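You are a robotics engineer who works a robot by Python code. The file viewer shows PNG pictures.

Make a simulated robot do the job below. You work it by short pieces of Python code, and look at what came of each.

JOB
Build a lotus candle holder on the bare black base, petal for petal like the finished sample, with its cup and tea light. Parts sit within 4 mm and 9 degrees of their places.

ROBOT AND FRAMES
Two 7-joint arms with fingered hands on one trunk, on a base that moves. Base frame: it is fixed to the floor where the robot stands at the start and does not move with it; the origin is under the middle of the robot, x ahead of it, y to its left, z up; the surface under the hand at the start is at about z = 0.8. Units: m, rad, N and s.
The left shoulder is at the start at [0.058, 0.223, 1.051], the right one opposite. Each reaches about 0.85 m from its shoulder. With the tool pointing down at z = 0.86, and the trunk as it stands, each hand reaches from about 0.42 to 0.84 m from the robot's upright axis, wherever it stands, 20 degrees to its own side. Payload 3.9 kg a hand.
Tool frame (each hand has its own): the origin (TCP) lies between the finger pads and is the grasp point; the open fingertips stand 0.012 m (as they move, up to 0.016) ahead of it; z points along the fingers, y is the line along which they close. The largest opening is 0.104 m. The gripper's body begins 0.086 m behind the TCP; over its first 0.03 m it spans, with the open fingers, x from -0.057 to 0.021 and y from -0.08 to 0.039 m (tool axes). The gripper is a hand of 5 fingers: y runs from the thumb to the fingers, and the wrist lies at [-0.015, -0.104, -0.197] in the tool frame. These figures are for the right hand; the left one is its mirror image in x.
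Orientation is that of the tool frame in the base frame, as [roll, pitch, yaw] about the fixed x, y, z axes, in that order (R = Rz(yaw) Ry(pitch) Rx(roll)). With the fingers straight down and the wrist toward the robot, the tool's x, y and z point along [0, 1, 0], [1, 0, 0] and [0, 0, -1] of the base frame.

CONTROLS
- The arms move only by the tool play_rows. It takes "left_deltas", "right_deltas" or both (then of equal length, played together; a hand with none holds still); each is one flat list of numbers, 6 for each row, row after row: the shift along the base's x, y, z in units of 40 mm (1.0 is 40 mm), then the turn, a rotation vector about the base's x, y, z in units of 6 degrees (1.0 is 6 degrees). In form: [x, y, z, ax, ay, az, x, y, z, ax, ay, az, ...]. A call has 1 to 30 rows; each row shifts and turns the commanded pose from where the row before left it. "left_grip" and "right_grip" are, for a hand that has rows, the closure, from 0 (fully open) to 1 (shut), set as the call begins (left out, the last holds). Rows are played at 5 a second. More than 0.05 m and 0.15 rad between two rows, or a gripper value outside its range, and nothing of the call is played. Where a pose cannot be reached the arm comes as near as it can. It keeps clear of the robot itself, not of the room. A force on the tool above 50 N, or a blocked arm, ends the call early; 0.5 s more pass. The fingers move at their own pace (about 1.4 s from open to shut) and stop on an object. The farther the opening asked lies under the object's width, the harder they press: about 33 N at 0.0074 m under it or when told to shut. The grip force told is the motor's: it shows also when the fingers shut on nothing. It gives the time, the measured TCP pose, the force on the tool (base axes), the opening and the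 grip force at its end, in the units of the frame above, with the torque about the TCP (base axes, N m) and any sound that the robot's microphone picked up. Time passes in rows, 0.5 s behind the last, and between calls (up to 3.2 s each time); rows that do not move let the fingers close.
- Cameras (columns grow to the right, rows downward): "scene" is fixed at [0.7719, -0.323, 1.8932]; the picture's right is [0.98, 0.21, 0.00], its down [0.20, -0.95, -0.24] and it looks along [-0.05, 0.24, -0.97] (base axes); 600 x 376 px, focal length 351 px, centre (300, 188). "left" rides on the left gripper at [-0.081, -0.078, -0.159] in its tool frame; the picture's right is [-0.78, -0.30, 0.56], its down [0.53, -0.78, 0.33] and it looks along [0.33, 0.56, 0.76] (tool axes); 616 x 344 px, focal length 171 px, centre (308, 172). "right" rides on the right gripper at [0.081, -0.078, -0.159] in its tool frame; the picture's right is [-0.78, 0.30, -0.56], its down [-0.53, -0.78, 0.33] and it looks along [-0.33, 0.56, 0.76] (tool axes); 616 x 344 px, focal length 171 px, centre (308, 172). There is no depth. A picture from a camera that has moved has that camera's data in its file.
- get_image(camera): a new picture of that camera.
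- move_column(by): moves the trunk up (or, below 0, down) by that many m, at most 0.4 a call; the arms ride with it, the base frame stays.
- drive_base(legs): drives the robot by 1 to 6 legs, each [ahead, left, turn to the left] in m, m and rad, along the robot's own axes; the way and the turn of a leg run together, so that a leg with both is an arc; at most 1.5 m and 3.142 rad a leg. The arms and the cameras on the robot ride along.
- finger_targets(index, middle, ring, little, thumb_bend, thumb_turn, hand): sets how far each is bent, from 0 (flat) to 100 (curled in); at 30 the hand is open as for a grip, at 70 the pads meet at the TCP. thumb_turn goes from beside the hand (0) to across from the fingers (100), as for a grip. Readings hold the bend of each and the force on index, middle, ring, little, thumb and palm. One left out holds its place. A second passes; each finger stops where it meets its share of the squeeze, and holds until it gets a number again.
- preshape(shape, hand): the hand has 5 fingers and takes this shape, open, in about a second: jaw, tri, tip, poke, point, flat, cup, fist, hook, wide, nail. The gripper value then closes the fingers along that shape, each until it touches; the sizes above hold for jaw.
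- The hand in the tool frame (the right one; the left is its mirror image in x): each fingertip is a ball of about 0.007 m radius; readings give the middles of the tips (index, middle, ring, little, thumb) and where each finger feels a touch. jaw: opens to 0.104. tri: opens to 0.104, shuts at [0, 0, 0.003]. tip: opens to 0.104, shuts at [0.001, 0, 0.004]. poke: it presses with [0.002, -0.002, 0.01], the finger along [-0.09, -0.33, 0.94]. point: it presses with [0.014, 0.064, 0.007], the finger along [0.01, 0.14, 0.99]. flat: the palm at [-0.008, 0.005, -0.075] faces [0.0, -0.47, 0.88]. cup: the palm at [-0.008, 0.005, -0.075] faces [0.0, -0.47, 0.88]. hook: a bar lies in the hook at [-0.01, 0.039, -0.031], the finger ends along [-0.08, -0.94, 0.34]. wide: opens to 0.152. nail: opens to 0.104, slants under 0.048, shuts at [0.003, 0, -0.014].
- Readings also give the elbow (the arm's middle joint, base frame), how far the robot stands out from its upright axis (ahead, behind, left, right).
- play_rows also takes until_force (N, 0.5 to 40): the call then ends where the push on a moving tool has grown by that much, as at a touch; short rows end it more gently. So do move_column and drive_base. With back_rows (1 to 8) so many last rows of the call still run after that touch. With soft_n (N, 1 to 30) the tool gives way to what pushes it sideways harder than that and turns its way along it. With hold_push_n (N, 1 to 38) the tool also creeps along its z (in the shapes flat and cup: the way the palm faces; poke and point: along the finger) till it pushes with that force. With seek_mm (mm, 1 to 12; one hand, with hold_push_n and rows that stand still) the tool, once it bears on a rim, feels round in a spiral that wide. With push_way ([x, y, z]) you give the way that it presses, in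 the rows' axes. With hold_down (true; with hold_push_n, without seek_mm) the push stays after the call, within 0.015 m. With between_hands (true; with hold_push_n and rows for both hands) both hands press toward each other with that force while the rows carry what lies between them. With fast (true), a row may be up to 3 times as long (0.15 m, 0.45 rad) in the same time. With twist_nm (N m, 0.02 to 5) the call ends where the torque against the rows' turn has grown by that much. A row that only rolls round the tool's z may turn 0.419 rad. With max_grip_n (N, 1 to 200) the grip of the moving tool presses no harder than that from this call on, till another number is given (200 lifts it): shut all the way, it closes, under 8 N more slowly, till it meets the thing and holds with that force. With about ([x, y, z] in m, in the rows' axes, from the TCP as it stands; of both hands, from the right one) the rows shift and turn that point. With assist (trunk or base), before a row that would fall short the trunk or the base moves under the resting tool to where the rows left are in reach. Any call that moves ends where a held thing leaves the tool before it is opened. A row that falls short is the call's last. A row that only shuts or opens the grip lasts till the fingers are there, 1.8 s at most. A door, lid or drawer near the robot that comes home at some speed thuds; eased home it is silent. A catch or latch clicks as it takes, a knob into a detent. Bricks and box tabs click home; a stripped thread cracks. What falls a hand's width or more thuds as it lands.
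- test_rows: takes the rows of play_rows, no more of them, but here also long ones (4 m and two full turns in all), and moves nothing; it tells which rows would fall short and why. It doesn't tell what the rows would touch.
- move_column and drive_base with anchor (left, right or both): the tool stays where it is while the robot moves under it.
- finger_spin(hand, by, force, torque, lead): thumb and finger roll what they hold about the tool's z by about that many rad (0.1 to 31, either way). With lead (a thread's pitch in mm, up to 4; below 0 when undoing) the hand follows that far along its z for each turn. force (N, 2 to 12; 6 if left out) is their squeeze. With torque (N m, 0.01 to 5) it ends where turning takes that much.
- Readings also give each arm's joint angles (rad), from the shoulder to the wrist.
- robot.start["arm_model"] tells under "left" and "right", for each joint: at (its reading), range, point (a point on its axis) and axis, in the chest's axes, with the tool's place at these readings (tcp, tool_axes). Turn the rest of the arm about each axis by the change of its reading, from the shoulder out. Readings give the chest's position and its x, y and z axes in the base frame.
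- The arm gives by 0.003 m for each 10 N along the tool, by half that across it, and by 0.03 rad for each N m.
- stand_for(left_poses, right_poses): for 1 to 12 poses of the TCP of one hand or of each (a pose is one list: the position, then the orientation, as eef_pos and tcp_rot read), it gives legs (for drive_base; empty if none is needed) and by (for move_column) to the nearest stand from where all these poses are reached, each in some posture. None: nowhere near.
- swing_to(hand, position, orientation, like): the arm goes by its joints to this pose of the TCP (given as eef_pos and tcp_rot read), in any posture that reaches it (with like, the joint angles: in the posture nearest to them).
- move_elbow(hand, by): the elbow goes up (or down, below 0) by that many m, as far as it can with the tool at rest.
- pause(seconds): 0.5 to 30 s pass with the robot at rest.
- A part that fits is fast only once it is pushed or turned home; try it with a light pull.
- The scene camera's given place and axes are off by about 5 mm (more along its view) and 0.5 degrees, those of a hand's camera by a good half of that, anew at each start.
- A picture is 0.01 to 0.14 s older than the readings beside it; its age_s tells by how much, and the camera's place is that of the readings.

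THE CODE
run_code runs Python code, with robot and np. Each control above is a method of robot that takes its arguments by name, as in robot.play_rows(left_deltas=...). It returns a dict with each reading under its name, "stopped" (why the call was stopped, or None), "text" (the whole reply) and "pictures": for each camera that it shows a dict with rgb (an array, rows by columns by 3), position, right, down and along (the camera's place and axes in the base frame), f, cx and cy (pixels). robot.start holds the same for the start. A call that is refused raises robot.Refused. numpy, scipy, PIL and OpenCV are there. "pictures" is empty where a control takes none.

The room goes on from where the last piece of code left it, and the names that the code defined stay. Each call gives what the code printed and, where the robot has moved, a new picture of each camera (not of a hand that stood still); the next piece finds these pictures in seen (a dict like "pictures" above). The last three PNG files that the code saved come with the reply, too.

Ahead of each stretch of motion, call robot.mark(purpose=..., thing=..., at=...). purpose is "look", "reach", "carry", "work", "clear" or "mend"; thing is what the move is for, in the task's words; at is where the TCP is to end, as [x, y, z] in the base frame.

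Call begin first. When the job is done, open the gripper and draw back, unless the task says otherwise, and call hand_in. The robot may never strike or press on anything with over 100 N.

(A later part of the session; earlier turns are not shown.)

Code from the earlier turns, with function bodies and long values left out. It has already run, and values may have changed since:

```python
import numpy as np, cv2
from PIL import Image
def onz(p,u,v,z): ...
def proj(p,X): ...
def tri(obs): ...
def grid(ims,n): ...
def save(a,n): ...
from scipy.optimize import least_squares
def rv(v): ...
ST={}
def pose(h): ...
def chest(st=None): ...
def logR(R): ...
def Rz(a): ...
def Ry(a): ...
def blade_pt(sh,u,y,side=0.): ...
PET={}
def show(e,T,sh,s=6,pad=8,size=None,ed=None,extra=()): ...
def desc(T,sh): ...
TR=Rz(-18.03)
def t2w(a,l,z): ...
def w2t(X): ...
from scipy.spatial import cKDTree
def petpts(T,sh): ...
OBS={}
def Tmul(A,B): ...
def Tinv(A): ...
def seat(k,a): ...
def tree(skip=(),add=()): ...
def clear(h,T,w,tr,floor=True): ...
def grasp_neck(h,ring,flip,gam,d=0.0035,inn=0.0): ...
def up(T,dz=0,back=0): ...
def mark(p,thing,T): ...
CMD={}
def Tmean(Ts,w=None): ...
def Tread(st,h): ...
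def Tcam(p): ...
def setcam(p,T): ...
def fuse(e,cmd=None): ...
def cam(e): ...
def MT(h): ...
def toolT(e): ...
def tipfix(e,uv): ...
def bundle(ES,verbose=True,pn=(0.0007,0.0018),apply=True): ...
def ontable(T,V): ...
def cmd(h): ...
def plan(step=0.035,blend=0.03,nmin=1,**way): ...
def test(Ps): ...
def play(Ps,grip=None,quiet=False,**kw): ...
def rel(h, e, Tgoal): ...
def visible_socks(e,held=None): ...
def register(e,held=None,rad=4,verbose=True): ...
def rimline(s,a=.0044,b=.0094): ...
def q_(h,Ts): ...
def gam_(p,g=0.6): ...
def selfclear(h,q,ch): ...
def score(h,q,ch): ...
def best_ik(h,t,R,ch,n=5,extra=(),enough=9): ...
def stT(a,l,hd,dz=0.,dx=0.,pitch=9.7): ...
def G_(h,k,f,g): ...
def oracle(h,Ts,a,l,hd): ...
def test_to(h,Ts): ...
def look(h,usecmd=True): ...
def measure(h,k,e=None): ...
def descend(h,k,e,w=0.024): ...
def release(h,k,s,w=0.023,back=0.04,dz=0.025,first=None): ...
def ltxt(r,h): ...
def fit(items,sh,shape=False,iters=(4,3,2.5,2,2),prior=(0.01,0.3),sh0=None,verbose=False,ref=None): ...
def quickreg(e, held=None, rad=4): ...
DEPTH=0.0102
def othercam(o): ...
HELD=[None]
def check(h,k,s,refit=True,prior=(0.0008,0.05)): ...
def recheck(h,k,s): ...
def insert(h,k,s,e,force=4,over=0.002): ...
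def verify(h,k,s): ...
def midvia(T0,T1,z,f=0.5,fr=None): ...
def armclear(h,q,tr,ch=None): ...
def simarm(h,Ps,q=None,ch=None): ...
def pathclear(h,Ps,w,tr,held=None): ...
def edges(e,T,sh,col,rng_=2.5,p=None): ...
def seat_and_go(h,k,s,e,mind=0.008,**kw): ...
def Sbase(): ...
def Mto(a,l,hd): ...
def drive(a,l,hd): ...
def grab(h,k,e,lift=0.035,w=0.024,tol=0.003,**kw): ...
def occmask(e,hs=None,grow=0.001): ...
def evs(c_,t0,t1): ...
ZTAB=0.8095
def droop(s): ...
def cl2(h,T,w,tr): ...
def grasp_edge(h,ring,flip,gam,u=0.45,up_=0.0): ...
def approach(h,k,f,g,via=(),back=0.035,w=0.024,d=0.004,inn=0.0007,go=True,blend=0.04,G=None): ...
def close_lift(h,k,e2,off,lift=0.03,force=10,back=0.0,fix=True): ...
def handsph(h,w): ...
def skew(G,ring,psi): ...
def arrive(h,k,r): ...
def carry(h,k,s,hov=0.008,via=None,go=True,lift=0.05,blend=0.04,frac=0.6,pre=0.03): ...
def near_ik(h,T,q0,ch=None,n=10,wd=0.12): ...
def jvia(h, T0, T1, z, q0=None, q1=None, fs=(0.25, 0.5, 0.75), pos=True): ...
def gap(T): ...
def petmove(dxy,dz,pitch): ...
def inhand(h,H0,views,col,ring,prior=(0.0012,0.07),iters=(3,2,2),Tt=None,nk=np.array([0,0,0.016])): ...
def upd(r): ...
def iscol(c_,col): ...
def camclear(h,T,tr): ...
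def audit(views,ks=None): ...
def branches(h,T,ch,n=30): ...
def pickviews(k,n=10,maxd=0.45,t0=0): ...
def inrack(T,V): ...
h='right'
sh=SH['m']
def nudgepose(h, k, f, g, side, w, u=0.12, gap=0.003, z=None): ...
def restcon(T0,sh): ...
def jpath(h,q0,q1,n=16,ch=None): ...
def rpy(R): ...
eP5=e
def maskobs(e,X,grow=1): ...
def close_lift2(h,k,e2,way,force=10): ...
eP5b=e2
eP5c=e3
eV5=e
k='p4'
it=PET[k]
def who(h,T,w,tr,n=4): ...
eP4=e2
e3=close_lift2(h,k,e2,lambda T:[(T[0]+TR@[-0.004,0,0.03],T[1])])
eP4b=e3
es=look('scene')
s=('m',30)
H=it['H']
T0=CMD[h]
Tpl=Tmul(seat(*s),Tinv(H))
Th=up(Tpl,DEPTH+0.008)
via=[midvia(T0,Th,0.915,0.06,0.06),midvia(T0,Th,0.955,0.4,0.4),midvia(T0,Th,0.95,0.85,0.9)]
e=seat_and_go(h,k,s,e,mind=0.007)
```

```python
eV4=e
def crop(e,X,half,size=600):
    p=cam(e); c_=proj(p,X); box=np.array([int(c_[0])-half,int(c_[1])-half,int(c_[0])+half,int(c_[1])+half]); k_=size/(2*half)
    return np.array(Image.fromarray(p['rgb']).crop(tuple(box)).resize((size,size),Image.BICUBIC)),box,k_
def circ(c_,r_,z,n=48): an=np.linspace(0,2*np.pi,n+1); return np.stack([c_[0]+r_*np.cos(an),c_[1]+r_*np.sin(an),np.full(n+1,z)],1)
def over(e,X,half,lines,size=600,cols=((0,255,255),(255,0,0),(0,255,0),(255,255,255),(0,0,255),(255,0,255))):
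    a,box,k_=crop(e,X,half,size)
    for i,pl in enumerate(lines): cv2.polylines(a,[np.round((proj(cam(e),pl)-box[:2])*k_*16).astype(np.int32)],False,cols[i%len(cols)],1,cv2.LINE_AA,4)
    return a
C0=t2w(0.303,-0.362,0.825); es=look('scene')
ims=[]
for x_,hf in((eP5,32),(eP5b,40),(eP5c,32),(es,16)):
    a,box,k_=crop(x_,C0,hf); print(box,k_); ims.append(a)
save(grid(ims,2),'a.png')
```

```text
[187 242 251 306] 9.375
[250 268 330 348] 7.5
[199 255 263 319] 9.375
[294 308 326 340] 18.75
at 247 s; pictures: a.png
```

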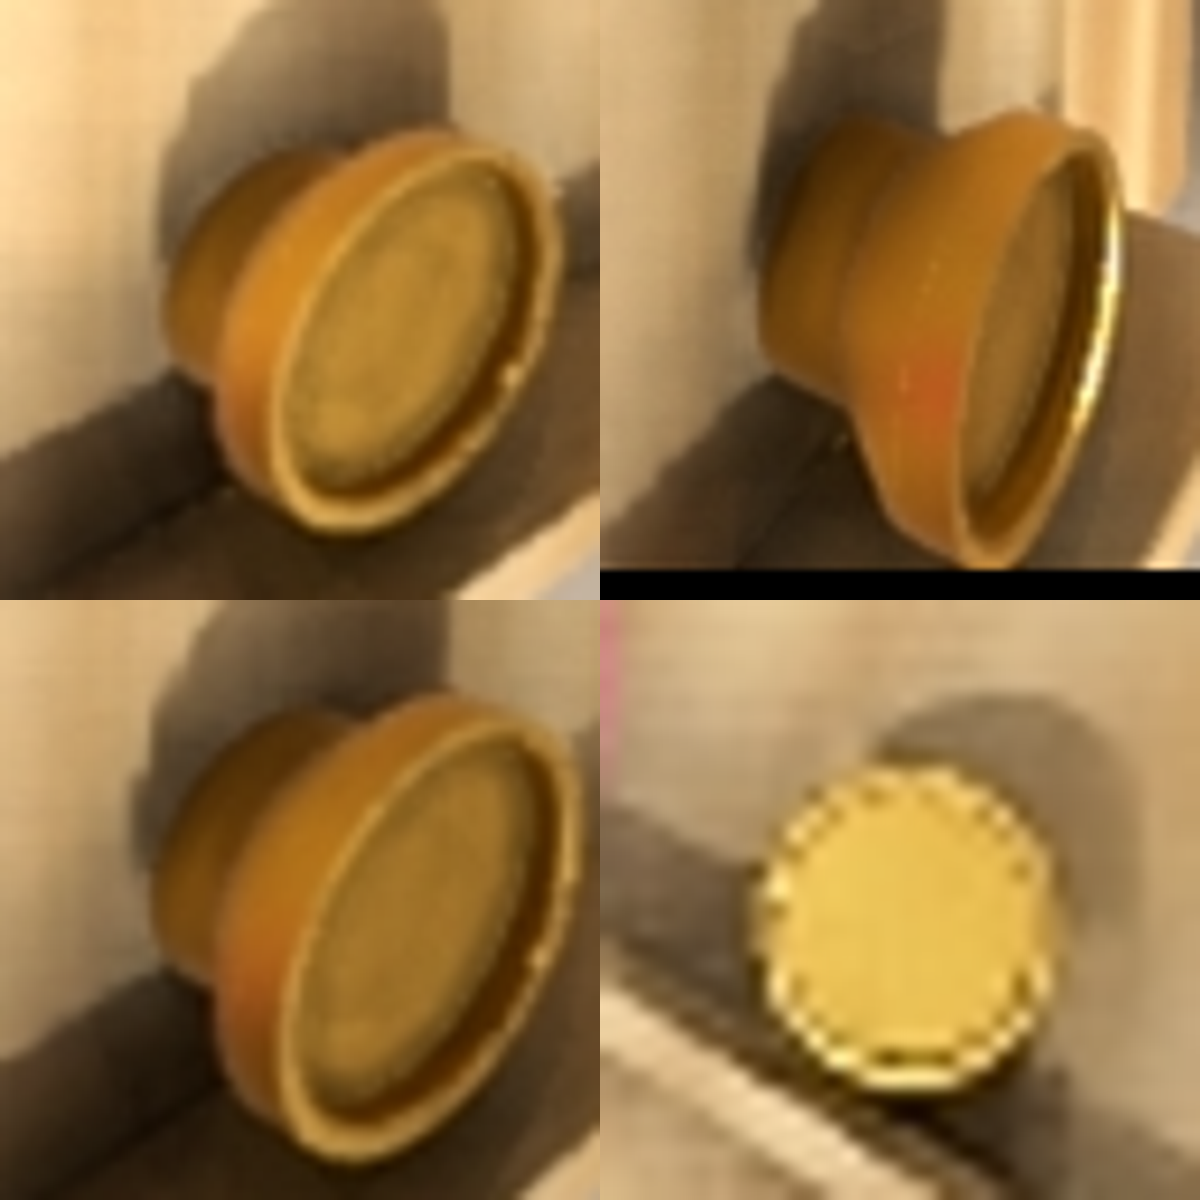

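```python
pk={'A':(eP5,[187,242],9.375,dict(top=[(490,140),(545,190),(562,240),(552,320),(510,410),(440,495),(350,533),(295,510),(270,440),(290,340),(340,250),(410,175)],band=[(215,400),(225,320),(280,230),(350,160),(420,130)],foot=[(163,300),(190,235),(240,180),(300,148),(172,350)],floor=[(515,220),(518,280),(490,360),(440,440),(380,485)],inner=[(535,240),(525,320),(480,410),(420,480),(350,505),(300,485),(287,430),(320,310),(400,200),(480,160)])),
'B':(eP5b,[250,268],7.5,dict(top=[(485,130),(515,170),(523,230),(510,350),(470,460),(420,550),(352,510),(358,420),(385,290),(430,185)],foot=[(157,310),(175,240),(210,165),(250,118)],junc=[(243,300),(262,220),(300,160),(250,400)],band=[(420,110),(290,515)],floor=[(472,220),(465,300),(440,390),(400,470)])),
'C':(eP5c,[199,255],9.375,dict(top=[(510,115),(565,165),(585,240),(565,350),(510,450),(430,530),(350,563),(295,530),(278,460),(305,340),(370,220),(440,145)],band=[(215,420),(235,320),(300,210),(370,125),(430,95)],foot=[(152,300),(180,215),(240,140),(300,108)],floor=[(530,200),(530,290),(495,380),(440,460),(380,510)])),
'S':(es,[294,308],18.75,dict(top=[(310,162),(155,320),(305,490),(462,325),(200,205),(420,210),(195,440),(420,440)]))}
def cpar(x): return dict(top=(x[2],x[3]),band=(x[2],x[4]),foot=(x[5],x[6]),junc=(x[5],x[7]),floor=(x[8],x[9]),inner=(x[8],x[3]))
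def res(x):
    out=[]; cp=cpar(x)
    for j,(nm,(e_,b,k_,D)) in enumerate(pk.items()):
        o=x[10+2*j:12+2*j]
        for c_,pts in D.items():
            uv=proj(cam(e_),circ(x[:2],*cp[c_],n=720))+o; out+=list(cKDTree(uv).query(np.array(pts)/k_+b)[0]/0.4)
        out+=list(o/0.6)
    out.append((x[6]-0.8105)/0.0007)
    return np.array(out)
x0=np.r_[C0[:2],0.023,0.84,0.833,0.015,0.81,0.822,0.021,0.835,np.zeros(8)]
sol=least_squares(res,x0,x_scale=np.r_[[1e-3]*10,[1]*8],diff_step=None,loss='soft_l1'); x=sol.x; print(np.round(w2t(np.r_[x[:2],0]),4),{k_:np.round(v,4).tolist() for k_,v in cpar(x).items()},np.round(x[10:],2),np.sqrt(np.mean(sol.fun**2)))
save(grid([over(e_,C0,int(300/k_),[circ(x[:2],*v) for v in cpar(x).values()]) for e_,b,k_,D in pk.values()],2),'a.png'); xc=x.copy()
```

```text
[ 0.3084 -0.3623  0.    ] {'top': [0.0221, 0.8431], 'band': [0.0221, 0.8323], 'foot': [0.0154, 0.8104], 'junc': [0.0154, 0.8221], 'floor': [0.0198, 0.837], 'inner': [0.0198, 0.8431]} [-0.26  0.05 -0.39  0.2   0.11 -0.17 -1.33 -0.96] 1.187598251256082
at 247 s; pictures: a.png
```

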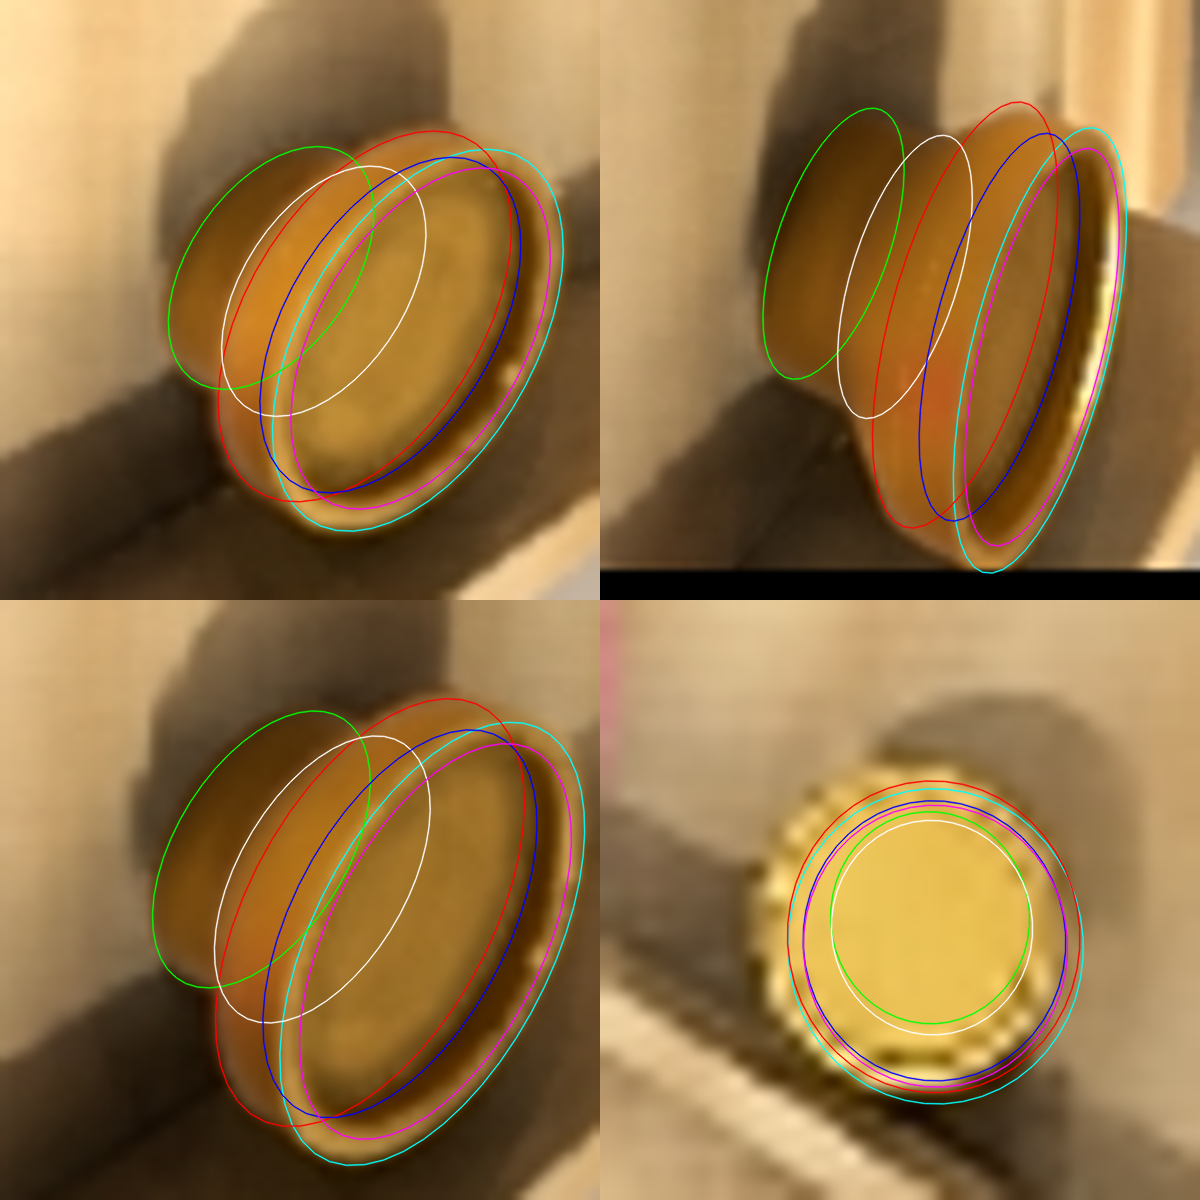

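```python
CUP=dict(c=xc[:2].copy(),z0=0.8103,H=0.0328,r=0.0222,rf=0.0154,hb=0.022,hj=0.0118,hfl=0.0267,ri=0.0199)
def cuppts(c_,z0):
    prof=[(CUP['rf'],z) for z in np.linspace(0,CUP['hj'],6)]+[(CUP['rf']+(CUP['r']-CUP['rf'])*f,CUP['hj']+(CUP['hb']-CUP['hj'])*f) for f in np.linspace(0,1,6)]+[(CUP['r'],z) for z in np.linspace(CUP['hb'],CUP['H'],6)]+[(CUP['ri'],CUP['H'])]+[(r_,CUP['hfl']) for r_ in np.linspace(0.002,CUP['ri'],8)]
    return np.vstack([circ(c_,r_,z0+z,72) for r_,z in prof])
OBS['cup']=cuppts(CUP['c'],CUP['z0'])
Wt=w2t(OBS['walls']); m=Wt[:,1]<-0.3; print(np.unique(Wt[m&(np.abs(Wt[:,0]-0.2)<0.01)][:,1].round(4)),Wt[m][:,2].max())
k='p6'; it=PET[k]; tr=tree([k]); q0=np.array(ST['right_joint angles']); print(desc(it['T'],sh),np.round(w2t(it['T'][0]+it['T'][1]@[0,0,.017]),4))
for g in (36,39,42,45):
    G=grasp_neck(h,'m',1,g,d=0.003,inn=0.0005); Tp=Tmul(it['T'],G); Tpl=Tmul(seat('m',-30),G)
    qp=near_ik(h,Tp,np.array([1.9,1.6,-1.9,1.4,2.3,-1.1,-0.7])); ql=near_ik(h,Tpl,np.array([1.8,0.6,-1.8,2.2,0.6,-1.8,1.0]))
    print(g,cl2(h,Tp,0.024,tr),camclear(h,Tp,tr),'tilt %.0f'%np.degrees(np.arccos(-Tp[1][2,2])),'| place',cl2(h,Tpl,0.021,tr),camclear(h,Tpl,tr),None if qp is None else np.round(qp,2),None if ql is None else np.round(ql,2))
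    print('    vertical',[round(clear(h,up(Tp,z),0.022,tr)[0]*1000) for z in(0.01,0.02,0.03,0.05,0.07)], 'arm',armclear(h,qp,tr),armclear(h,ql,tr))
p=cam(eP5); a=np.array(Image.fromarray(p['rgb']).resize((616*3,344*3),Image.BICUBIC))
for x_,nm in((eP5,'a'),(eP5c,'b')):
    p=cam(x_); a=np.array(Image.fromarray(p['rgb']).resize((616*3,344*3),Image.BICUBIC))
    X=OBS['walls'][m&(Wt[:,0]>0.17)&((Wt[:,2]>0.849)|(Wt[:,2]<0.814))]
    for uv in proj(p,X): cv2.circle(a,tuple(int(x) for x in uv*3),1,(0,255,255),-1)
    save(a[650:,100:950],nm+'.png')
```

```text
[-0.398 -0.394 -0.39 ] 0.851
bend [ 0.73   -0.3965  0.8227] dir -49.9 beta 64.4 roll 0.2 zmin 0.8108 stem 0.8124 tip 0.8109 [ 0.2022 -0.3441  0.8211]
36  19 walls   3 walls  (140, 'walls') tilt 28 | place   2 base    3 p4     (49, 'b1') [ 1.86  1.55 -1.89  1.29  2.44 -1.18 -0.73] [ 1.81  0.62 -1.72  2.24  0.71 -1.71  0.98]
    vertical [9, 14, 19, 29, 43] arm 0.11940149221722364 0.07971670347846894
39  19 walls   6 walls  (139, 'walls') tilt 25 | place   2 base    3 base   (42, 'b1') [ 1.94  1.58 -1.94  1.34  2.37 -1.15 -0.7 ] [ 1.86  0.58 -1.8   2.24  0.71 -1.72  1.01]
    vertical [10, 15, 20, 29, 43] arm 0.12145515871579811 0.07575175897283315
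42  19 walls   7 walls  (138, 'walls') tilt 22 | place   2 base    2 base   (36, 'b1') [ 1.87  1.6  -1.85  1.39  2.31 -1.11 -0.68] [ 1.95  0.53 -1.91  2.23  0.73 -1.71  1.08]
    vertical [11, 16, 20, 29, 43] arm 0.12329888782332242 0.07205704784706668
45  19 walls   8 walls  (137, 'walls') tilt 19 | place   2 base    1 base   (31, 'b1') [ 1.9   1.62 -1.86  1.44  2.24 -1.08 -0.66] [ 2.    0.47 -1.99  2.23  0.74 -1.72  1.12]
    vertical [12, 16, 20, 29, 43] arm 0.12490393641943874 0.0686818857401645
at 247 s; pictures: a.png, b.png
```

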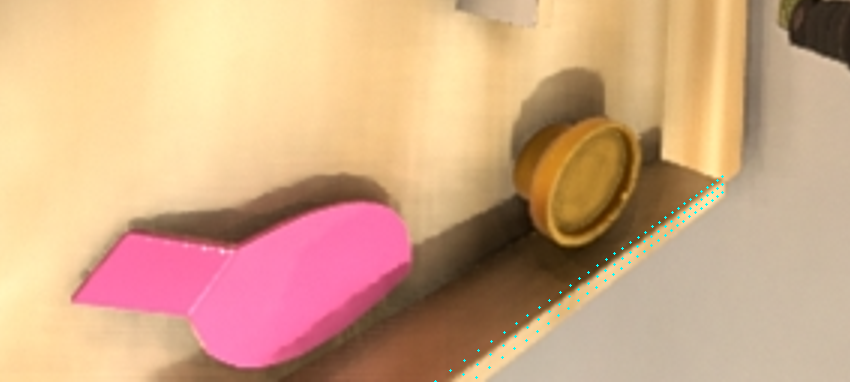

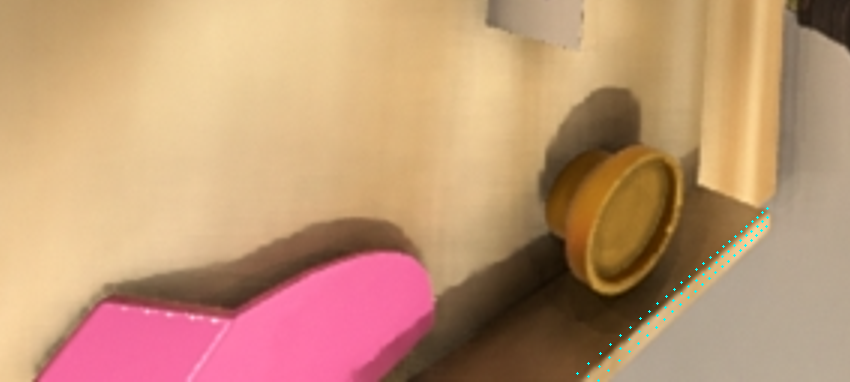

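```python
G=grasp_neck(h,'m',1,40,d=0.003,inn=0.0005); Tp=Tmul(it['T'],G); it['G']=G; it['nk']=G[0]+0.003*G[1][:,2]
T0=CMD[h]; Tpre=up(Tp,0.035)
print('turn',np.degrees(np.linalg.norm(logR(Tpre[1]@T0[1].T))))
via=[up(T0,0.045),midvia(T0,Tpre,0.965,0.45,0.45),midvia(T0,Tpre,0.93,0.9,0.95)]
Ps=plan(blend=0.04,right=via+[up(Tp,0.06),Tpre]); tx=test(Ps); print(len(Ps[h]),tx); print(pathclear(h,Ps[h],0.024,tree()))
print(np.round([np.r_[q,er*1000] for q,er in simarm(h,Ps[h])],2))
```

```text
turn 87.89966653365775
19 every row is in reach
hand 43 61 70 74 70 68 77 84 90 83 74 74 83 98 93 66 37 25 22 (walls)
  arm min 117 end 148 q [1.52, 1.6, -1.41, 1.37, 2.31, -1.21, -0.62] elbow z 1.050
[[ 1.62  1.02 -1.35  2.33  1.02 -0.91 -0.23  0.19]
 [ 1.68  1.02 -1.32  2.32  1.11 -0.94 -0.25  0.  ]
 [ 1.7   1.08 -1.29  2.31  1.22 -0.95 -0.26  0.01]
 [ 1.7   1.17 -1.27  2.29  1.34 -0.93 -0.28  0.01]
 [ 1.7   1.26 -1.25  2.26  1.45 -0.93 -0.3   0.01]
 [ 1.7   1.33 -1.24  2.23  1.57 -0.93 -0.34  0.01]
 [ 1.7   1.4  -1.23  2.18  1.68 -0.95 -0.37  0.01]
 [ 1.7   1.46 -1.22  2.12  1.78 -0.98 -0.4   0.01]
 [ 1.69  1.51 -1.22  2.06  1.87 -1.01 -0.42  0.01]
 [ 1.68  1.55 -1.23  1.99  1.94 -1.04 -0.43  0.01]
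 [ 1.67  1.58 -1.24  1.92  2.   -1.07 -0.44  0.01]
 [ 1.66  1.6  -1.25  1.84  2.06 -1.11 -0.44  0.01]
 [ 1.64  1.61 -1.26  1.75  2.11 -1.16 -0.44  0.01]
 [ 1.63  1.61 -1.27  1.65  2.15 -1.22 -0.44  0.01]
 [ 1.62  1.61 -1.29  1.55  2.19 -1.26 -0.44  0.01]
 [ 1.59  1.61 -1.32  1.46  2.23 -1.28 -0.49  0.01]
 [ 1.55  1.6  -1.37  1.38  2.27 -1.26 -0.56  0.01]
 [ 1.53  1.6  -1.4   1.37  2.3  -1.23 -0.61  0.  ]
 [ 1.52  1.6  -1.41  1.37  2.31 -1.21 -0.62  0.08]]
at 247 s; pictures: scene
```

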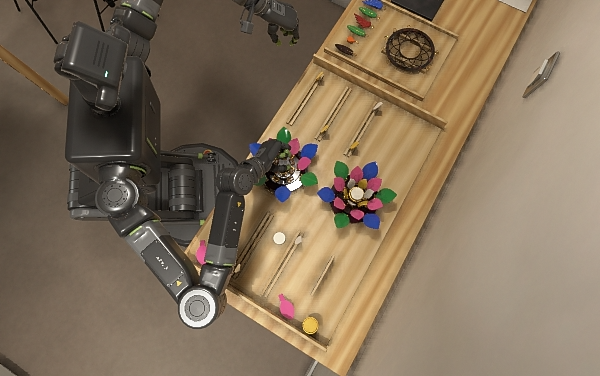

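```python
mark('reach','pink petal',Tp); r=play(Ps,grip={h:0.024}); e=look(h); it['views']=list(it['views'])+[e]; e=measure(h,k,e)
Tp=Tmul(it['T'],it['G']); print(cl2(h,Tp,0.024,tree([k])))
```

```text
right t 251.9 stop: None pos [0.7282, -0.3945, 0.8623] F [0.2, 0.4, -0.4] w 0.0211 gf 0.0 ff [0.1, 0.0, 0.0, 0.1, 0.0, 0.0] q [1.414, 1.604, -1.302, 1.382, 2.311, -1.208, -0.623]
    right joints allow a turn about the tool's z of: [3.142, -1.047]
   err mm [-0.8  0.7  2.8] deg [ 0.17 -0.41  0.36]
 was bend [ 0.73   -0.3965  0.8227] dir -49.9 beta 64.4 roll 0.2 zmin 0.8108 stem 0.8124 tip 0.8109
 now bend [ 0.7307 -0.3974  0.8224] dir -49.8 beta 64.1 roll 0.4 zmin 0.8108 stem 0.8121 tip 0.8108 [70, 0, 0, 7, 0, 56, 57, 0, 30, 34, 28, 77, 14] [0.2 0.3 0.4]
 18 walls   6 walls
at 252 s; pictures: scene, right, a.png
```

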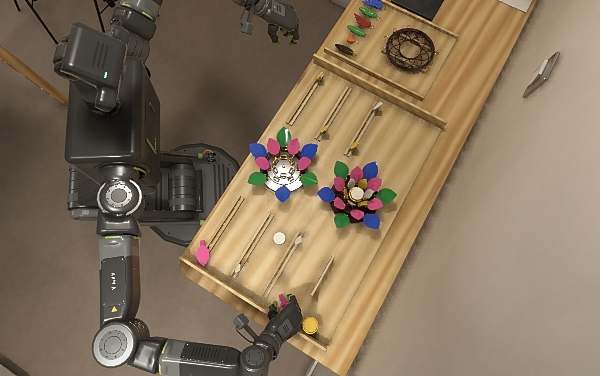

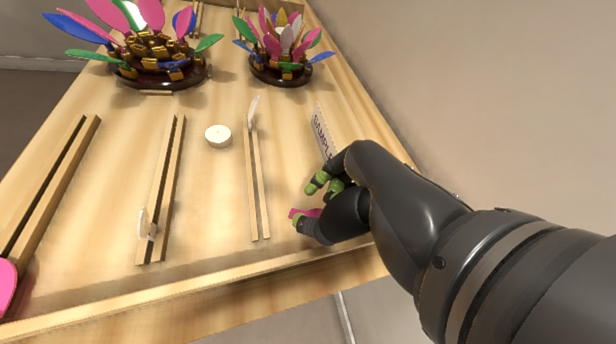

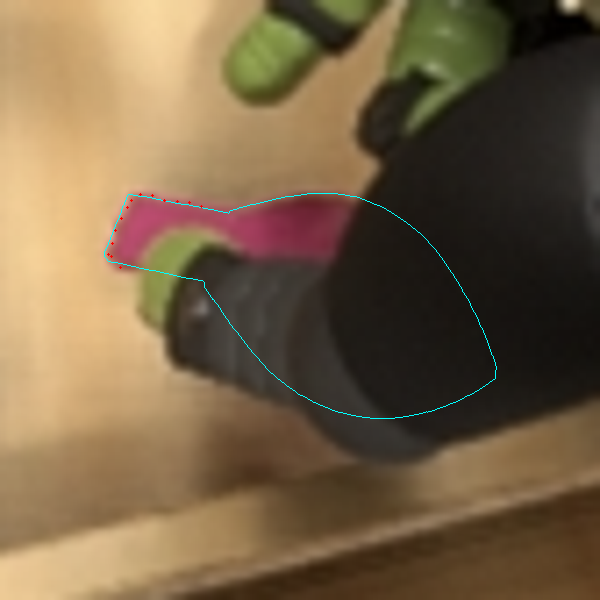

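```python
eP6=e; Tp=Tmul(it['T'],it['G']); CMD[h]=toolT(e)
r=play(plan(step=0.012,right=[up(Tp,0.015),Tp]),until_force=5,quiet=True)
e2,off=arrive(h,k,r); print(ST.get('right_touch'))
if np.linalg.norm(off)<0.0022 and not r['stopped']:
    it['con']=None; e3=close_lift2(h,k,e2,lambda T:[(T[0]+TR@[-0.003,0.004,0.04],T[1])])
else: save(show(e2,it['T'],sh,size=600,pad=10),'a.png')
```

```text
right t 254.0 stop: None pos [0.7293, -0.3967, 0.8248] F [0.3, 0.1, -0.2] w 0.0211 gf 0.0 ff [0.0, 0.1, 0.0, 0.0, 0.0, 0.0] q [1.351, 1.592, -1.351, 1.374, 2.356, -1.124, -0.696]
    right joints allow a turn about the tool's z of: [3.316, -1.047]
 offset from grasp (petal frame) mm [-1.  -0.5 -0.6] world [-1.1  0.4  0.6] 22 [ 0.2  0.1 -0.2]
None
 closed w 0.0077 gf 4.8 [6.2, 0.0, 0.1, 0.1, 6.4, 0.0] [1.3, -0.5, 1.0] [[-0.0003, 0.0077, 0.0056], None, None, None, [-0.0013, -0.0065, 0.0054]]
 lifted None w 0.0091 gf 5.1 [4.3, 0.1, 0.0, 0.1, 4.2, 0.0] [[-0.0005, 0.0057, 0.0051], None, None, None, [-0.001, -0.0081, 0.0051]]
 in hand: neck [-2.  -0.8  2.7] rot change (petal axes) [ 0.3 -0.3 -0.1] [16] rms 0.48 sd deg [2.1 2.2 1.5] touch in petal [ 0.  -0.4 15. ]
at 257 s; pictures: scene, right, a.png
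```

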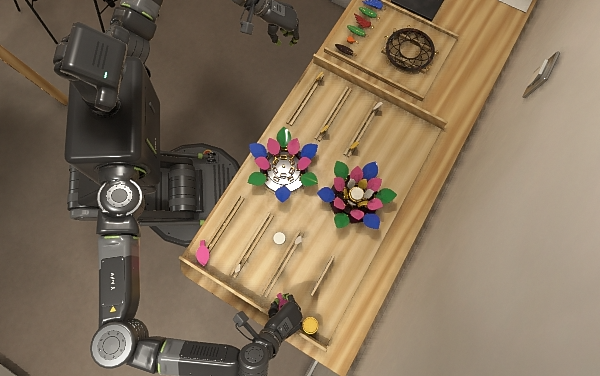

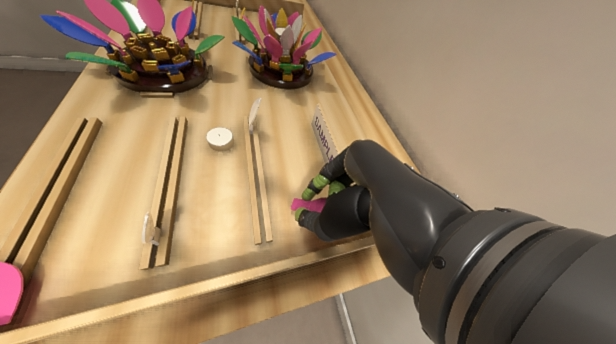

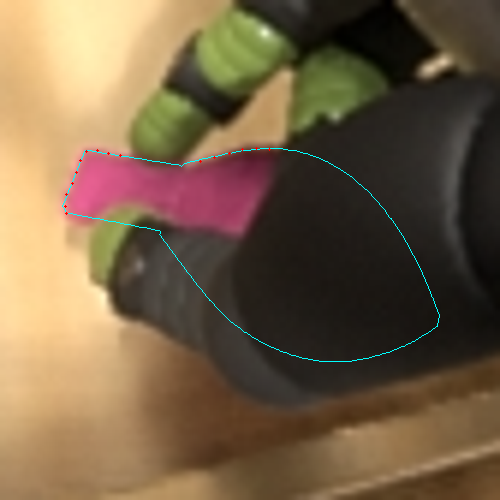

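```python
s=('m',-30); H=it['H']; T0=CMD[h]; Tpl=Tmul(seat(*s),Tinv(H)); Th=up(Tpl,DEPTH+0.008)
print('turn',np.degrees(np.linalg.norm(logR(Th[1]@T0[1].T))))
via=[midvia(T0,Th,0.92,0.06,0.03),midvia(T0,Th,0.96,0.4,0.4),midvia(T0,Th,0.96,0.88,0.92)]
carry(h,k,s,via=via,go=False)
Ps=plan(blend=0.04,right=via+[up(Th,0.03),Th]); print(np.round([np.r_[q,er*1000] for q,er in simarm(h,Ps[h])],2))
```

```text
turn 63.67254131037984
16 every row is in reach
hand 40 60 89 101 89 79 78 85 85 73 70 68 50 26 16 10 (p4)
  petal 20 44 76 88 88 79 78 85 78 65 63 61 51 26 11 9
  arm min 89 end 89 q [1.62, 0.58, -1.49, 2.22, 0.61, -1.89, 0.79] elbow z 1.017 | seated  -1 base   -0 base  
[[ 1.41  1.61 -1.26  1.42  2.27 -1.21 -0.56  0.2 ]
 [ 1.44  1.61 -1.21  1.46  2.22 -1.24 -0.48  0.01]
 [ 1.48  1.62 -1.16  1.56  2.14 -1.24 -0.37  0.02]
 [ 1.51  1.62 -1.13  1.71  2.   -1.2  -0.23  0.03]
 [ 1.53  1.59 -1.09  1.85  1.85 -1.2  -0.08  0.04]
 [ 1.56  1.53 -1.05  1.98  1.69 -1.23  0.08  0.05]
 [ 1.59  1.45 -1.04  2.08  1.52 -1.3   0.23  0.07]
 [ 1.62  1.34 -1.05  2.17  1.36 -1.39  0.37  0.08]
 [ 1.65  1.2  -1.08  2.24  1.22 -1.52  0.48  0.08]
 [ 1.69  1.04 -1.13  2.27  1.08 -1.65  0.57  0.05]
 [ 1.72  0.88 -1.2   2.28  0.97 -1.78  0.63  0.04]
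 [ 1.73  0.75 -1.28  2.27  0.87 -1.87  0.68  0.02]
 [ 1.7   0.65 -1.37  2.25  0.77 -1.91  0.73  0.01]
 [ 1.66  0.58 -1.44  2.23  0.68 -1.92  0.77  0.01]
 [ 1.63  0.58 -1.48  2.22  0.63 -1.9   0.79  0.  ]
 [ 1.62  0.58 -1.49  2.22  0.61 -1.89  0.79  0.07]]
at 257 s; pictures: scene
```

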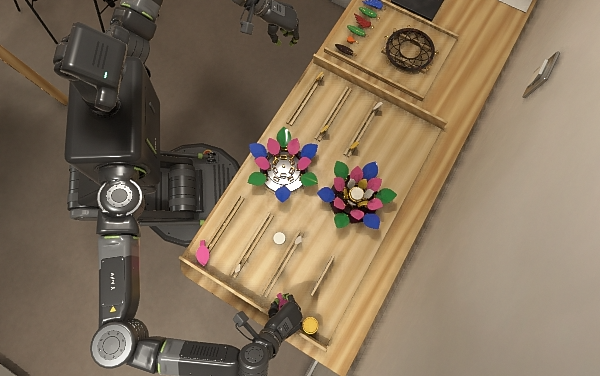

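```python
e=carry(h,k,s,via=via)
```

```text
16 every row is in reach
hand 40 60 89 101 89 79 78 85 85 73 70 68 50 26 16 10 (p4)
  petal 20 44 76 88 88 79 78 85 78 65 63 61 51 26 11 9
  arm min 89 end 89 q [1.62, 0.58, -1.49, 2.22, 0.61, -1.89, 0.79] elbow z 1.017 | seated  -1 base   -0 base  
right t 259.1 stop: stopped in row 10 (right hand): the held thing left the tool; the commanded pose is now the measured one pos [0.698, -0.2126, 0.9611] F [-0.5, -0.5, 0.0] w 0.0 gf 4.7 ff [0.0, 0.0, 0.0, 0.1, 0.0, 0.0] q [1.587, 1.381, -1.012, 2.147, 1.421, -1.365, 0.319]
    right joints allow a turn about the tool's z of: [2.618, -3.316] | heard: thud | stopped in row 10 (right hand): the held thing left the tool; the commanded pose is now the measured one
   err mm [  27.7 -178.4   85.6] deg [23.66 20.48 -0.62]
rms 0.65 base [ 0.6417 -0.0037] -18.03 [0.066  0.0456 0.0285] [0.8391 0.849  0.859 ] sd [0.0002 0.0002 0.0003]
 mounts [-0.0821 -0.0766 -0.159 ] [ 0.0817 -0.0787 -0.159 ]
 tool corr mm [(0.1, 0.0, 0.1), (0.6, 1.0, 0.3), (0.6, -0.7, -0.5), (0.8, 0.8, -0.2), (0.1, 0.4, 0.5), (0.4, -0.5, -0.2)]
 socks 5 [0.1 0.  0.1 0.1 0.1]
 in hand: neck [-2.  -0.8  2.7] rot change (petal axes) [0. 0. 0.] [0, 0, 0] rms 0.00 sd deg [1.9 1.9 1.9] 
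 stem end in socket frame [141.7 -98.5  93.7] [ 0.6 31.3 -0.6]
at 259 s; pictures: scene, right, a.png
```

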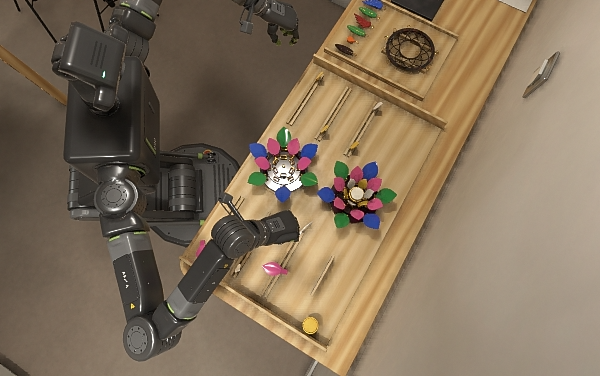

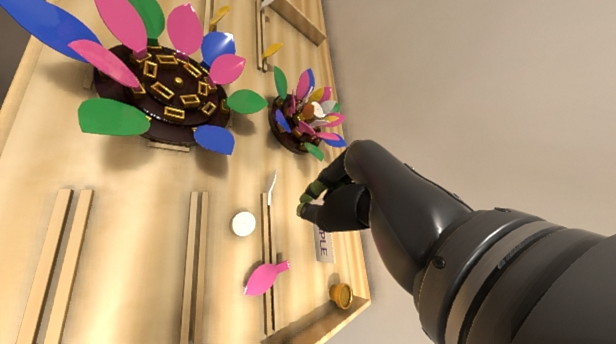

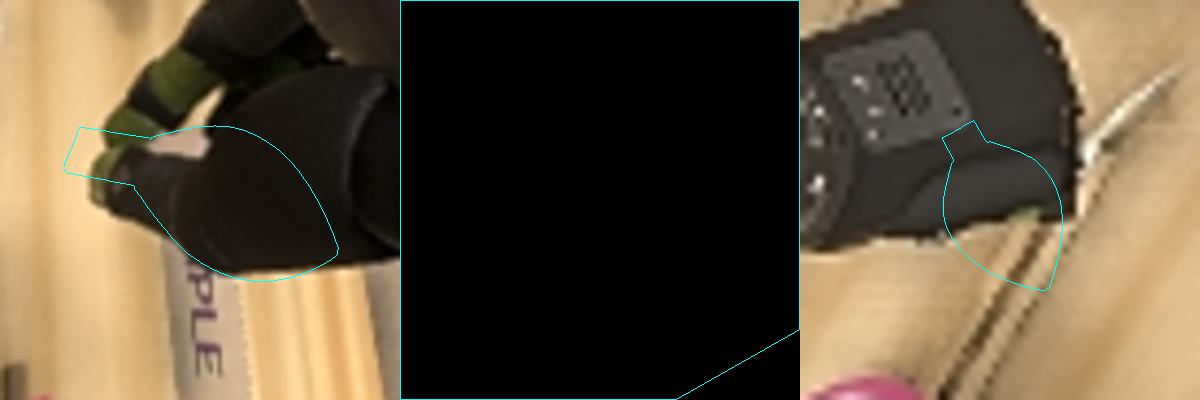

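```python
HELD[0]=None; CMD[h]=pose(h); e=look(h,False); register(e); es=look('scene'); eD=e
X=onz(cam(es),275,268,0.825); print(w2t(X))
a1,b1_,k1=crop(e,X,36); a2,b2_,k2=crop(es,X,22); print(b1_,k1,b2_,k2)
save(np.hstack([a1,a2]),'a.png')
```

```text
rms 0.65 base [ 0.6416 -0.0037] -18.04 [0.066  0.0456 0.0285] [0.8391 0.849  0.859 ] sd [0.0002 0.0002 0.0003]
 mounts [-0.0821 -0.0766 -0.159 ] [ 0.0817 -0.0787 -0.159 ]
 tool corr mm [(0.6, 1.1, 0.3), (0.6, -0.7, -0.5), (0.7, 0.8, -0.2), (0.1, 0.4, 0.5), (0.4, -0.4, -0.2), (0.4, -0.4, -0.1)]
 socks 5 [0.1 0.  0.1 0.1 0.1]
[ 0.1343 -0.278   0.825 ]
[228 238 300 310] 8.333333333333334 [253 246 297 290] 13.636363636363637
at 259 s; pictures: a.png
```

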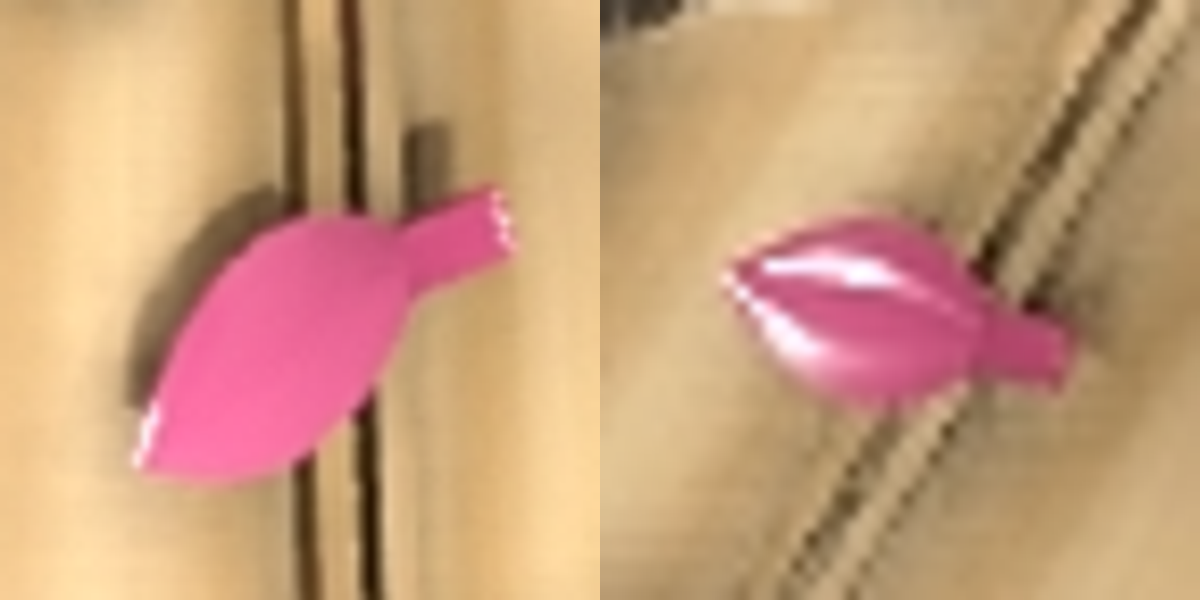

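```python
pe,ps=cam(e),cam(es)
tipX,r1=tri([(pe,244.2,294.2),(ps,262.2,266.2)]); stX,r2=tri([(pe,288.6,264.0),(ps,287.5,272.3)]); bX,r3=tri([(pe,277,269.4),(ps,281.2,271.3)])
print(w2t(tipX),r1,w2t(stX),r2,w2t(bX),r3)
Lm=np.array([blade_pt(sh,np.array(1.),np.array(0.)),[0,0,0],[0,0,sh['Ls']]])
cands=[]
for sgn in(1,-1):
    d=(tipX-stX); d/=np.linalg.norm(d); y=np.cross([0,0,1],d)*sgn; y/=np.linalg.norm(y); dl=Lm[0]/np.linalg.norm(Lm[0])
    R=np.stack([d,y,np.cross(d,y)],1)@np.stack([dl,[0,1,0],np.cross(dl,[0,1,0])],1).T
    x_=dict(T=(stX,R),col='pink',views=[e,es]); fit([x_],sh,iters=(5,4,3,2,2),ref=e); print(sgn,desc(x_['T'],sh),x_['n'],x_['rms'],np.round(x_['sd']*1000,1),'outer normal z %.2f'%x_['T'][1][2,0]); cands.append(x_)
save(grid([show(v,x_['T'],sh,size=500,pad=8,ed=edges(v,x_['T'],sh,'pink')) for x_ in cands for v in (e,es)],2),'a.png')
```

```text
[ 0.0992 -0.2925  0.8305] [array([-0. ,  0.1]), array([ 0., -0.])] [ 0.1733 -0.2699  0.8376] [array([-0.,  0.]), array([ 0., -0.])] [ 0.1557 -0.276   0.8279] [array([-0.1,  0.6]), array([ 0.2, -0.2])]
1 bend [ 0.7034 -0.3126  0.8297] dir 160.7 beta 104.9 roll 39.9 zmin 0.7932 stem 0.8287 tip 0.7939 [71, 35] 1.0781516735056167 [ 0.6  0.6  1.4 20.4 23.  15.4] outer normal z -0.74
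-1 bend [ 0.7057 -0.3151  0.825 ] dir -3.7 beta -117.6 roll -0.6 zmin 0.8236 stem 0.8332 tip 0.8348 [71, 56] 0.6556726413253885 [ 0.5  0.6  1.2 20.5 15.7  8. ] outer normal z 0.89
at 259 s; pictures: a.png
```

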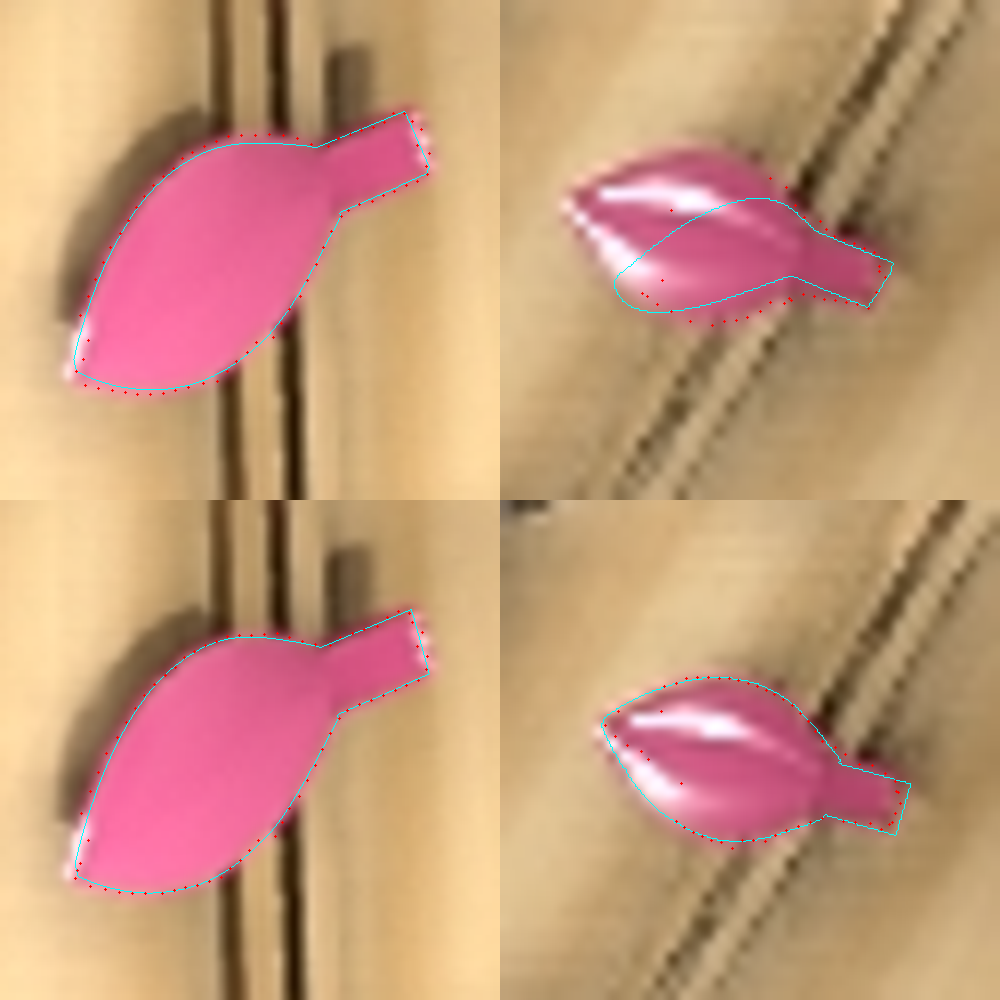

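```python
it['T']=cands[1]['T']; it['views']=[e,es]
def onrack(T,V):
    X=w2t(T[0]+V@T[1].T); m=(X[:,0]>0.1395)&(X[:,0]<0.1605); return np.array([(X[m,2].min()-0.8218)/0.0007])
it['con']=onrack; fit([it],sh,iters=(3,2,2),ref=e); print(desc(it['T'],sh),it['n'],it['rms'],np.round(it['sd']*1000,1))
print('stem end',w2t(it['T'][0]),'tip',w2t(it['T'][0]+it['T'][1]@Lm[0]))
tr=tree([k]); q0=np.array(ST['right_joint angles']); print(q0)
for f in (1,0):
  for g in (190,200,210,220,230,242):
    G=grasp_neck(h,'m',f,g,d=0.012,inn=0.0); Tp=Tmul(it['T'],G)
    B=branches(h,Tp,chest(),n=16)
    print(f,g,cl2(h,Tp,0.024,tr),camclear(h,Tp,tr),'tilt %.0f'%np.degrees(np.arccos(-Tp[1][2,2])),'y',np.round(TR.T@Tp[1][:,1],2),[('%.2f'%sc,np.round(q,1).tolist()) for sc,q in B[:2]])
```

```text
bend [ 0.7062 -0.3157  0.8236] dir -3.7 beta -117.5 roll -0.9 zmin 0.8222 stem 0.8318 tip 0.8335 [71, 56] 0.6515403563927626 [ 0.4  0.3  0.7 20.6 15.8  8. ]
stem end [ 0.1751 -0.2717  0.8331] tip [ 0.1006 -0.2907  0.8329]
[ 1.587  1.381 -1.012  2.147  1.421 -1.365  0.319]
1 190   0 racks -17 sign   (126, 'sign') tilt 53 y [-0.25  0.97 -0.02] []
1 200  -0 racks  -3 sign   (142, 'sign') tilt 43 y [-0.25  0.97 -0.02] [('0.13', [1.7, 1.0, -1.9, 0.7, -0.5, 1.9, 2.0]), ('0.06', [1.5, 1.0, -1.5, 0.7, 2.3, -1.9, -1.1])]
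1 210  -1 racks  14 sign   (151, 'walls') tilt 33 y [-0.25  0.97 -0.02] [('0.36', [1.9, 1.1, -2.2, 1.0, -0.5, 1.6, 1.9]), ('0.25', [1.6, 1.1, -1.6, 1.0, 2.3, -1.8, -1.1])]
1 220  -1 racks  15 racks  (150, 'walls') tilt 23 y [-0.25  0.97 -0.02] [('0.49', [1.9, 1.2, -2.0, 1.2, -0.7, 1.5, 1.9]), ('0.36', [1.4, 1.2, -1.3, 1.2, -1.0, 1.7, 2.1])]
1 230  -1 racks  15 racks  (143, 'w3') tilt 13 y [-0.25  0.97 -0.02] [('0.56', [1.9, 1.3, -1.9, 1.4, 2.3, -1.4, -1.2]), ('0.47', [1.2, 1.3, -1.0, 1.4, -1.1, 1.5, 2.1])]
1 242  -0 racks  15 racks  (117, 'w3') tilt 1 y [-0.25  0.97 -0.02] [('0.74', [1.5, 1.5, -1.4, 1.6, 2.1, -1.3, -1.2]), ('0.70', [1.9, 1.5, -1.9, 1.6, -1.0, 1.2, 1.9])]
0 190   0 racks  10 racks  (37, 'sign') tilt 53 y [ 0.25 -0.97  0.02] [('0.19', [1.7, -0.1, 1.9, 0.9, 0.4, 1.8, -2.2]), ('0.14', [1.6, -0.1, 1.7, 0.9, -2.6, -1.9, 0.8])]
0 200  -0 racks  11 racks  (39, 'sign') tilt 43 y [ 0.25 -0.97  0.02] [('0.16', [1.5, -0.2, 1.3, 1.1, -2.2, -1.8, 0.7]), ('0.16', [1.5, -0.2, 1.3, 1.1, 1.0, 1.8, -2.4])]
0 210  -1 racks  12 racks  (52, 'sign') tilt 33 y [ 0.25 -0.97  0.02] [('0.14', [1.3, -0.2, 1.0, 1.3, -1.9, -1.9, 0.7]), ('0.11', [1.4, -0.3, 1.2, 1.3, 1.1, 1.8, -2.4])]
0 220  -1 racks  12 racks  (71, 'sign') tilt 23 y [ 0.25 -0.97  0.02] [('0.15', [2.2, 0.8, -2.4, 1.5, -1.4, 1.9, -0.9]), ('0.11', [1.2, -0.3, 0.9, 1.5, -1.8, -1.8, 0.7])]
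0 230  -1 racks  12 racks  (93, 'sign') tilt 13 y [ 0.25 -0.97  0.02] [('0.08', [2.1, 1.0, -2.2, 1.6, 1.5, -1.9, 2.4]), ('0.06', [2.1, 1.0, -2.1, 1.6, -1.6, 1.9, -0.7])]
0 242  -0 racks  12 racks  (113, 'w2') tilt 1 y [ 0.25 -0.97  0.02] [('0.21', [2.3, 1.0, -2.4, 1.8, -1.7, 1.8, -0.5]), ('0.06', [2.0, 1.1, -2.0, 1.8, 1.4, -1.9, 2.6])]
at 259 s; pictures: none, as the robot has not moved
```

```python
gp=210; Gf=grasp_neck(h,'m',1,gp,d=0.0145,inn=0.0003); Tp=Tmul(it['T'],Gf); print(cl2(h,Tp,0.024,tr))
qpick=near_ik(h,Tp,np.array([1.6,1.1,-1.6,1.0,2.3,-1.8,-1.1])); print(np.round(qpick,2))
def leanpose(a,l,az,u,roll=0):
    # petal with its tip on the tray at (a,l), tip pointing toward table azimuth az, 'up' at petal angle u
    R0=Ry(u)   # petal x -> ..., tip toward +x
    tipv=R0@Lm[0]; ax=tipv/np.linalg.norm(tipv); R=TR@Rz(az)@rv(ax*np.radians(roll))@R0
    return t2w(a,l,0.8108)-R@Lm[0],R
Tl=leanpose(0,0,0,64); print(desc(Tl,sh))
def clear2(h,T,w,tr):
    S_=handsph(h,w); X=T[0]+S_[:,:3]@T[1].T; d,j=tr[0].query(X); d=d-S_[:,3]; Xt=w2t(X)
    dl=np.maximum(0,np.maximum(-0.43-Xt[:,1],-0.13-Xt[:,0])); dz=np.maximum(0,X[:,2]-ZTAB); fl=np.hypot(dl,dz)-S_[:,3]
    return (d.min(),tr[1][j[d.argmin()]]) if d.min()<fl.min() else (fl.min(),'floor')
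out=[]
import time; t0=time.time()
for az in (-20,0,20,40,60,80,100):
  for u in (120,128):
    for roll in (-30,-15,0,15,30):
      for a in np.arange(-0.04,0.37,0.02):
        for l in np.arange(-0.36,-0.13,0.02):
            Tl=leanpose(a,l,az,64); dpet=tr[0].query(petpts(Tl,sh)[::7])[0].min()
            if dpet<0.008 or np.abs(w2t(Tl[0])[1])>0.37: continue
            Tr=Tmul(leanpose(a,l,az,u,roll),Gf); c_,nm=clear2(h,Tr,0.024,tr)
            if c_>0.006: out.append((az,u,roll,round(a,2),round(l,2),c_,nm,dpet))
print(len(out),time.time()-t0)
from collections import Counter; print(sorted(Counter([(o[0],o[1],o[2]) for o in out]).items()))
```

```text
1 racks  13 sign  
[ 1.68  1.11 -1.71  0.97  2.41 -1.73 -1.13]
bend [0.5868 0.0139 0.8216] dir -18.0 beta 64.0 roll 0.0 zmin 0.8101 stem 0.8112 tip 0.8102
607 29.614431142807007
[((-20, 120, -30), 13), ((-20, 120, -15), 10), ((-20, 120, 0), 9), ((-20, 120, 15), 9), ((-20, 120, 30), 8), ((-20, 128, -30), 15), ((-20, 128, -15), 10), ((-20, 128, 0), 9), ((-20, 128, 15), 9), ((-20, 128, 30), 8), ((0, 120, -30), 7), ((0, 128, -30), 13), ((0, 128, -15), 4), ((20, 120, -30), 2), ((20, 120, 15), 7), ((20, 120, 30), 8), ((20, 128, -30), 18), ((20, 128, -15), 17), ((20, 128, 0), 7), ((20, 128, 15), 11), ((20, 128, 30), 10), ((40, 120, -30), 5), ((40, 120, 30), 2), ((40, 128, -30), 24), ((40, 128, -15), 21), ((40, 128, 0), 20), ((40, 128, 15), 11), ((40, 128, 30), 10), ((60, 128, -30), 36), ((60, 128, -15), 21), ((60, 128, 0), 22), ((60, 128, 15), 17), ((60, 128, 30), 12), ((80, 128, -30), 40), ((80, 128, -15), 14), ((80, 128, 0), 22), ((80, 128, 15), 23), ((80, 128, 30), 16), ((100, 128, -30), 45), ((100, 128, 0), 7), ((100, 128, 15), 13), ((100, 128, 30), 22)]
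at 259 s; pictures: none, as the robot has not moved
```

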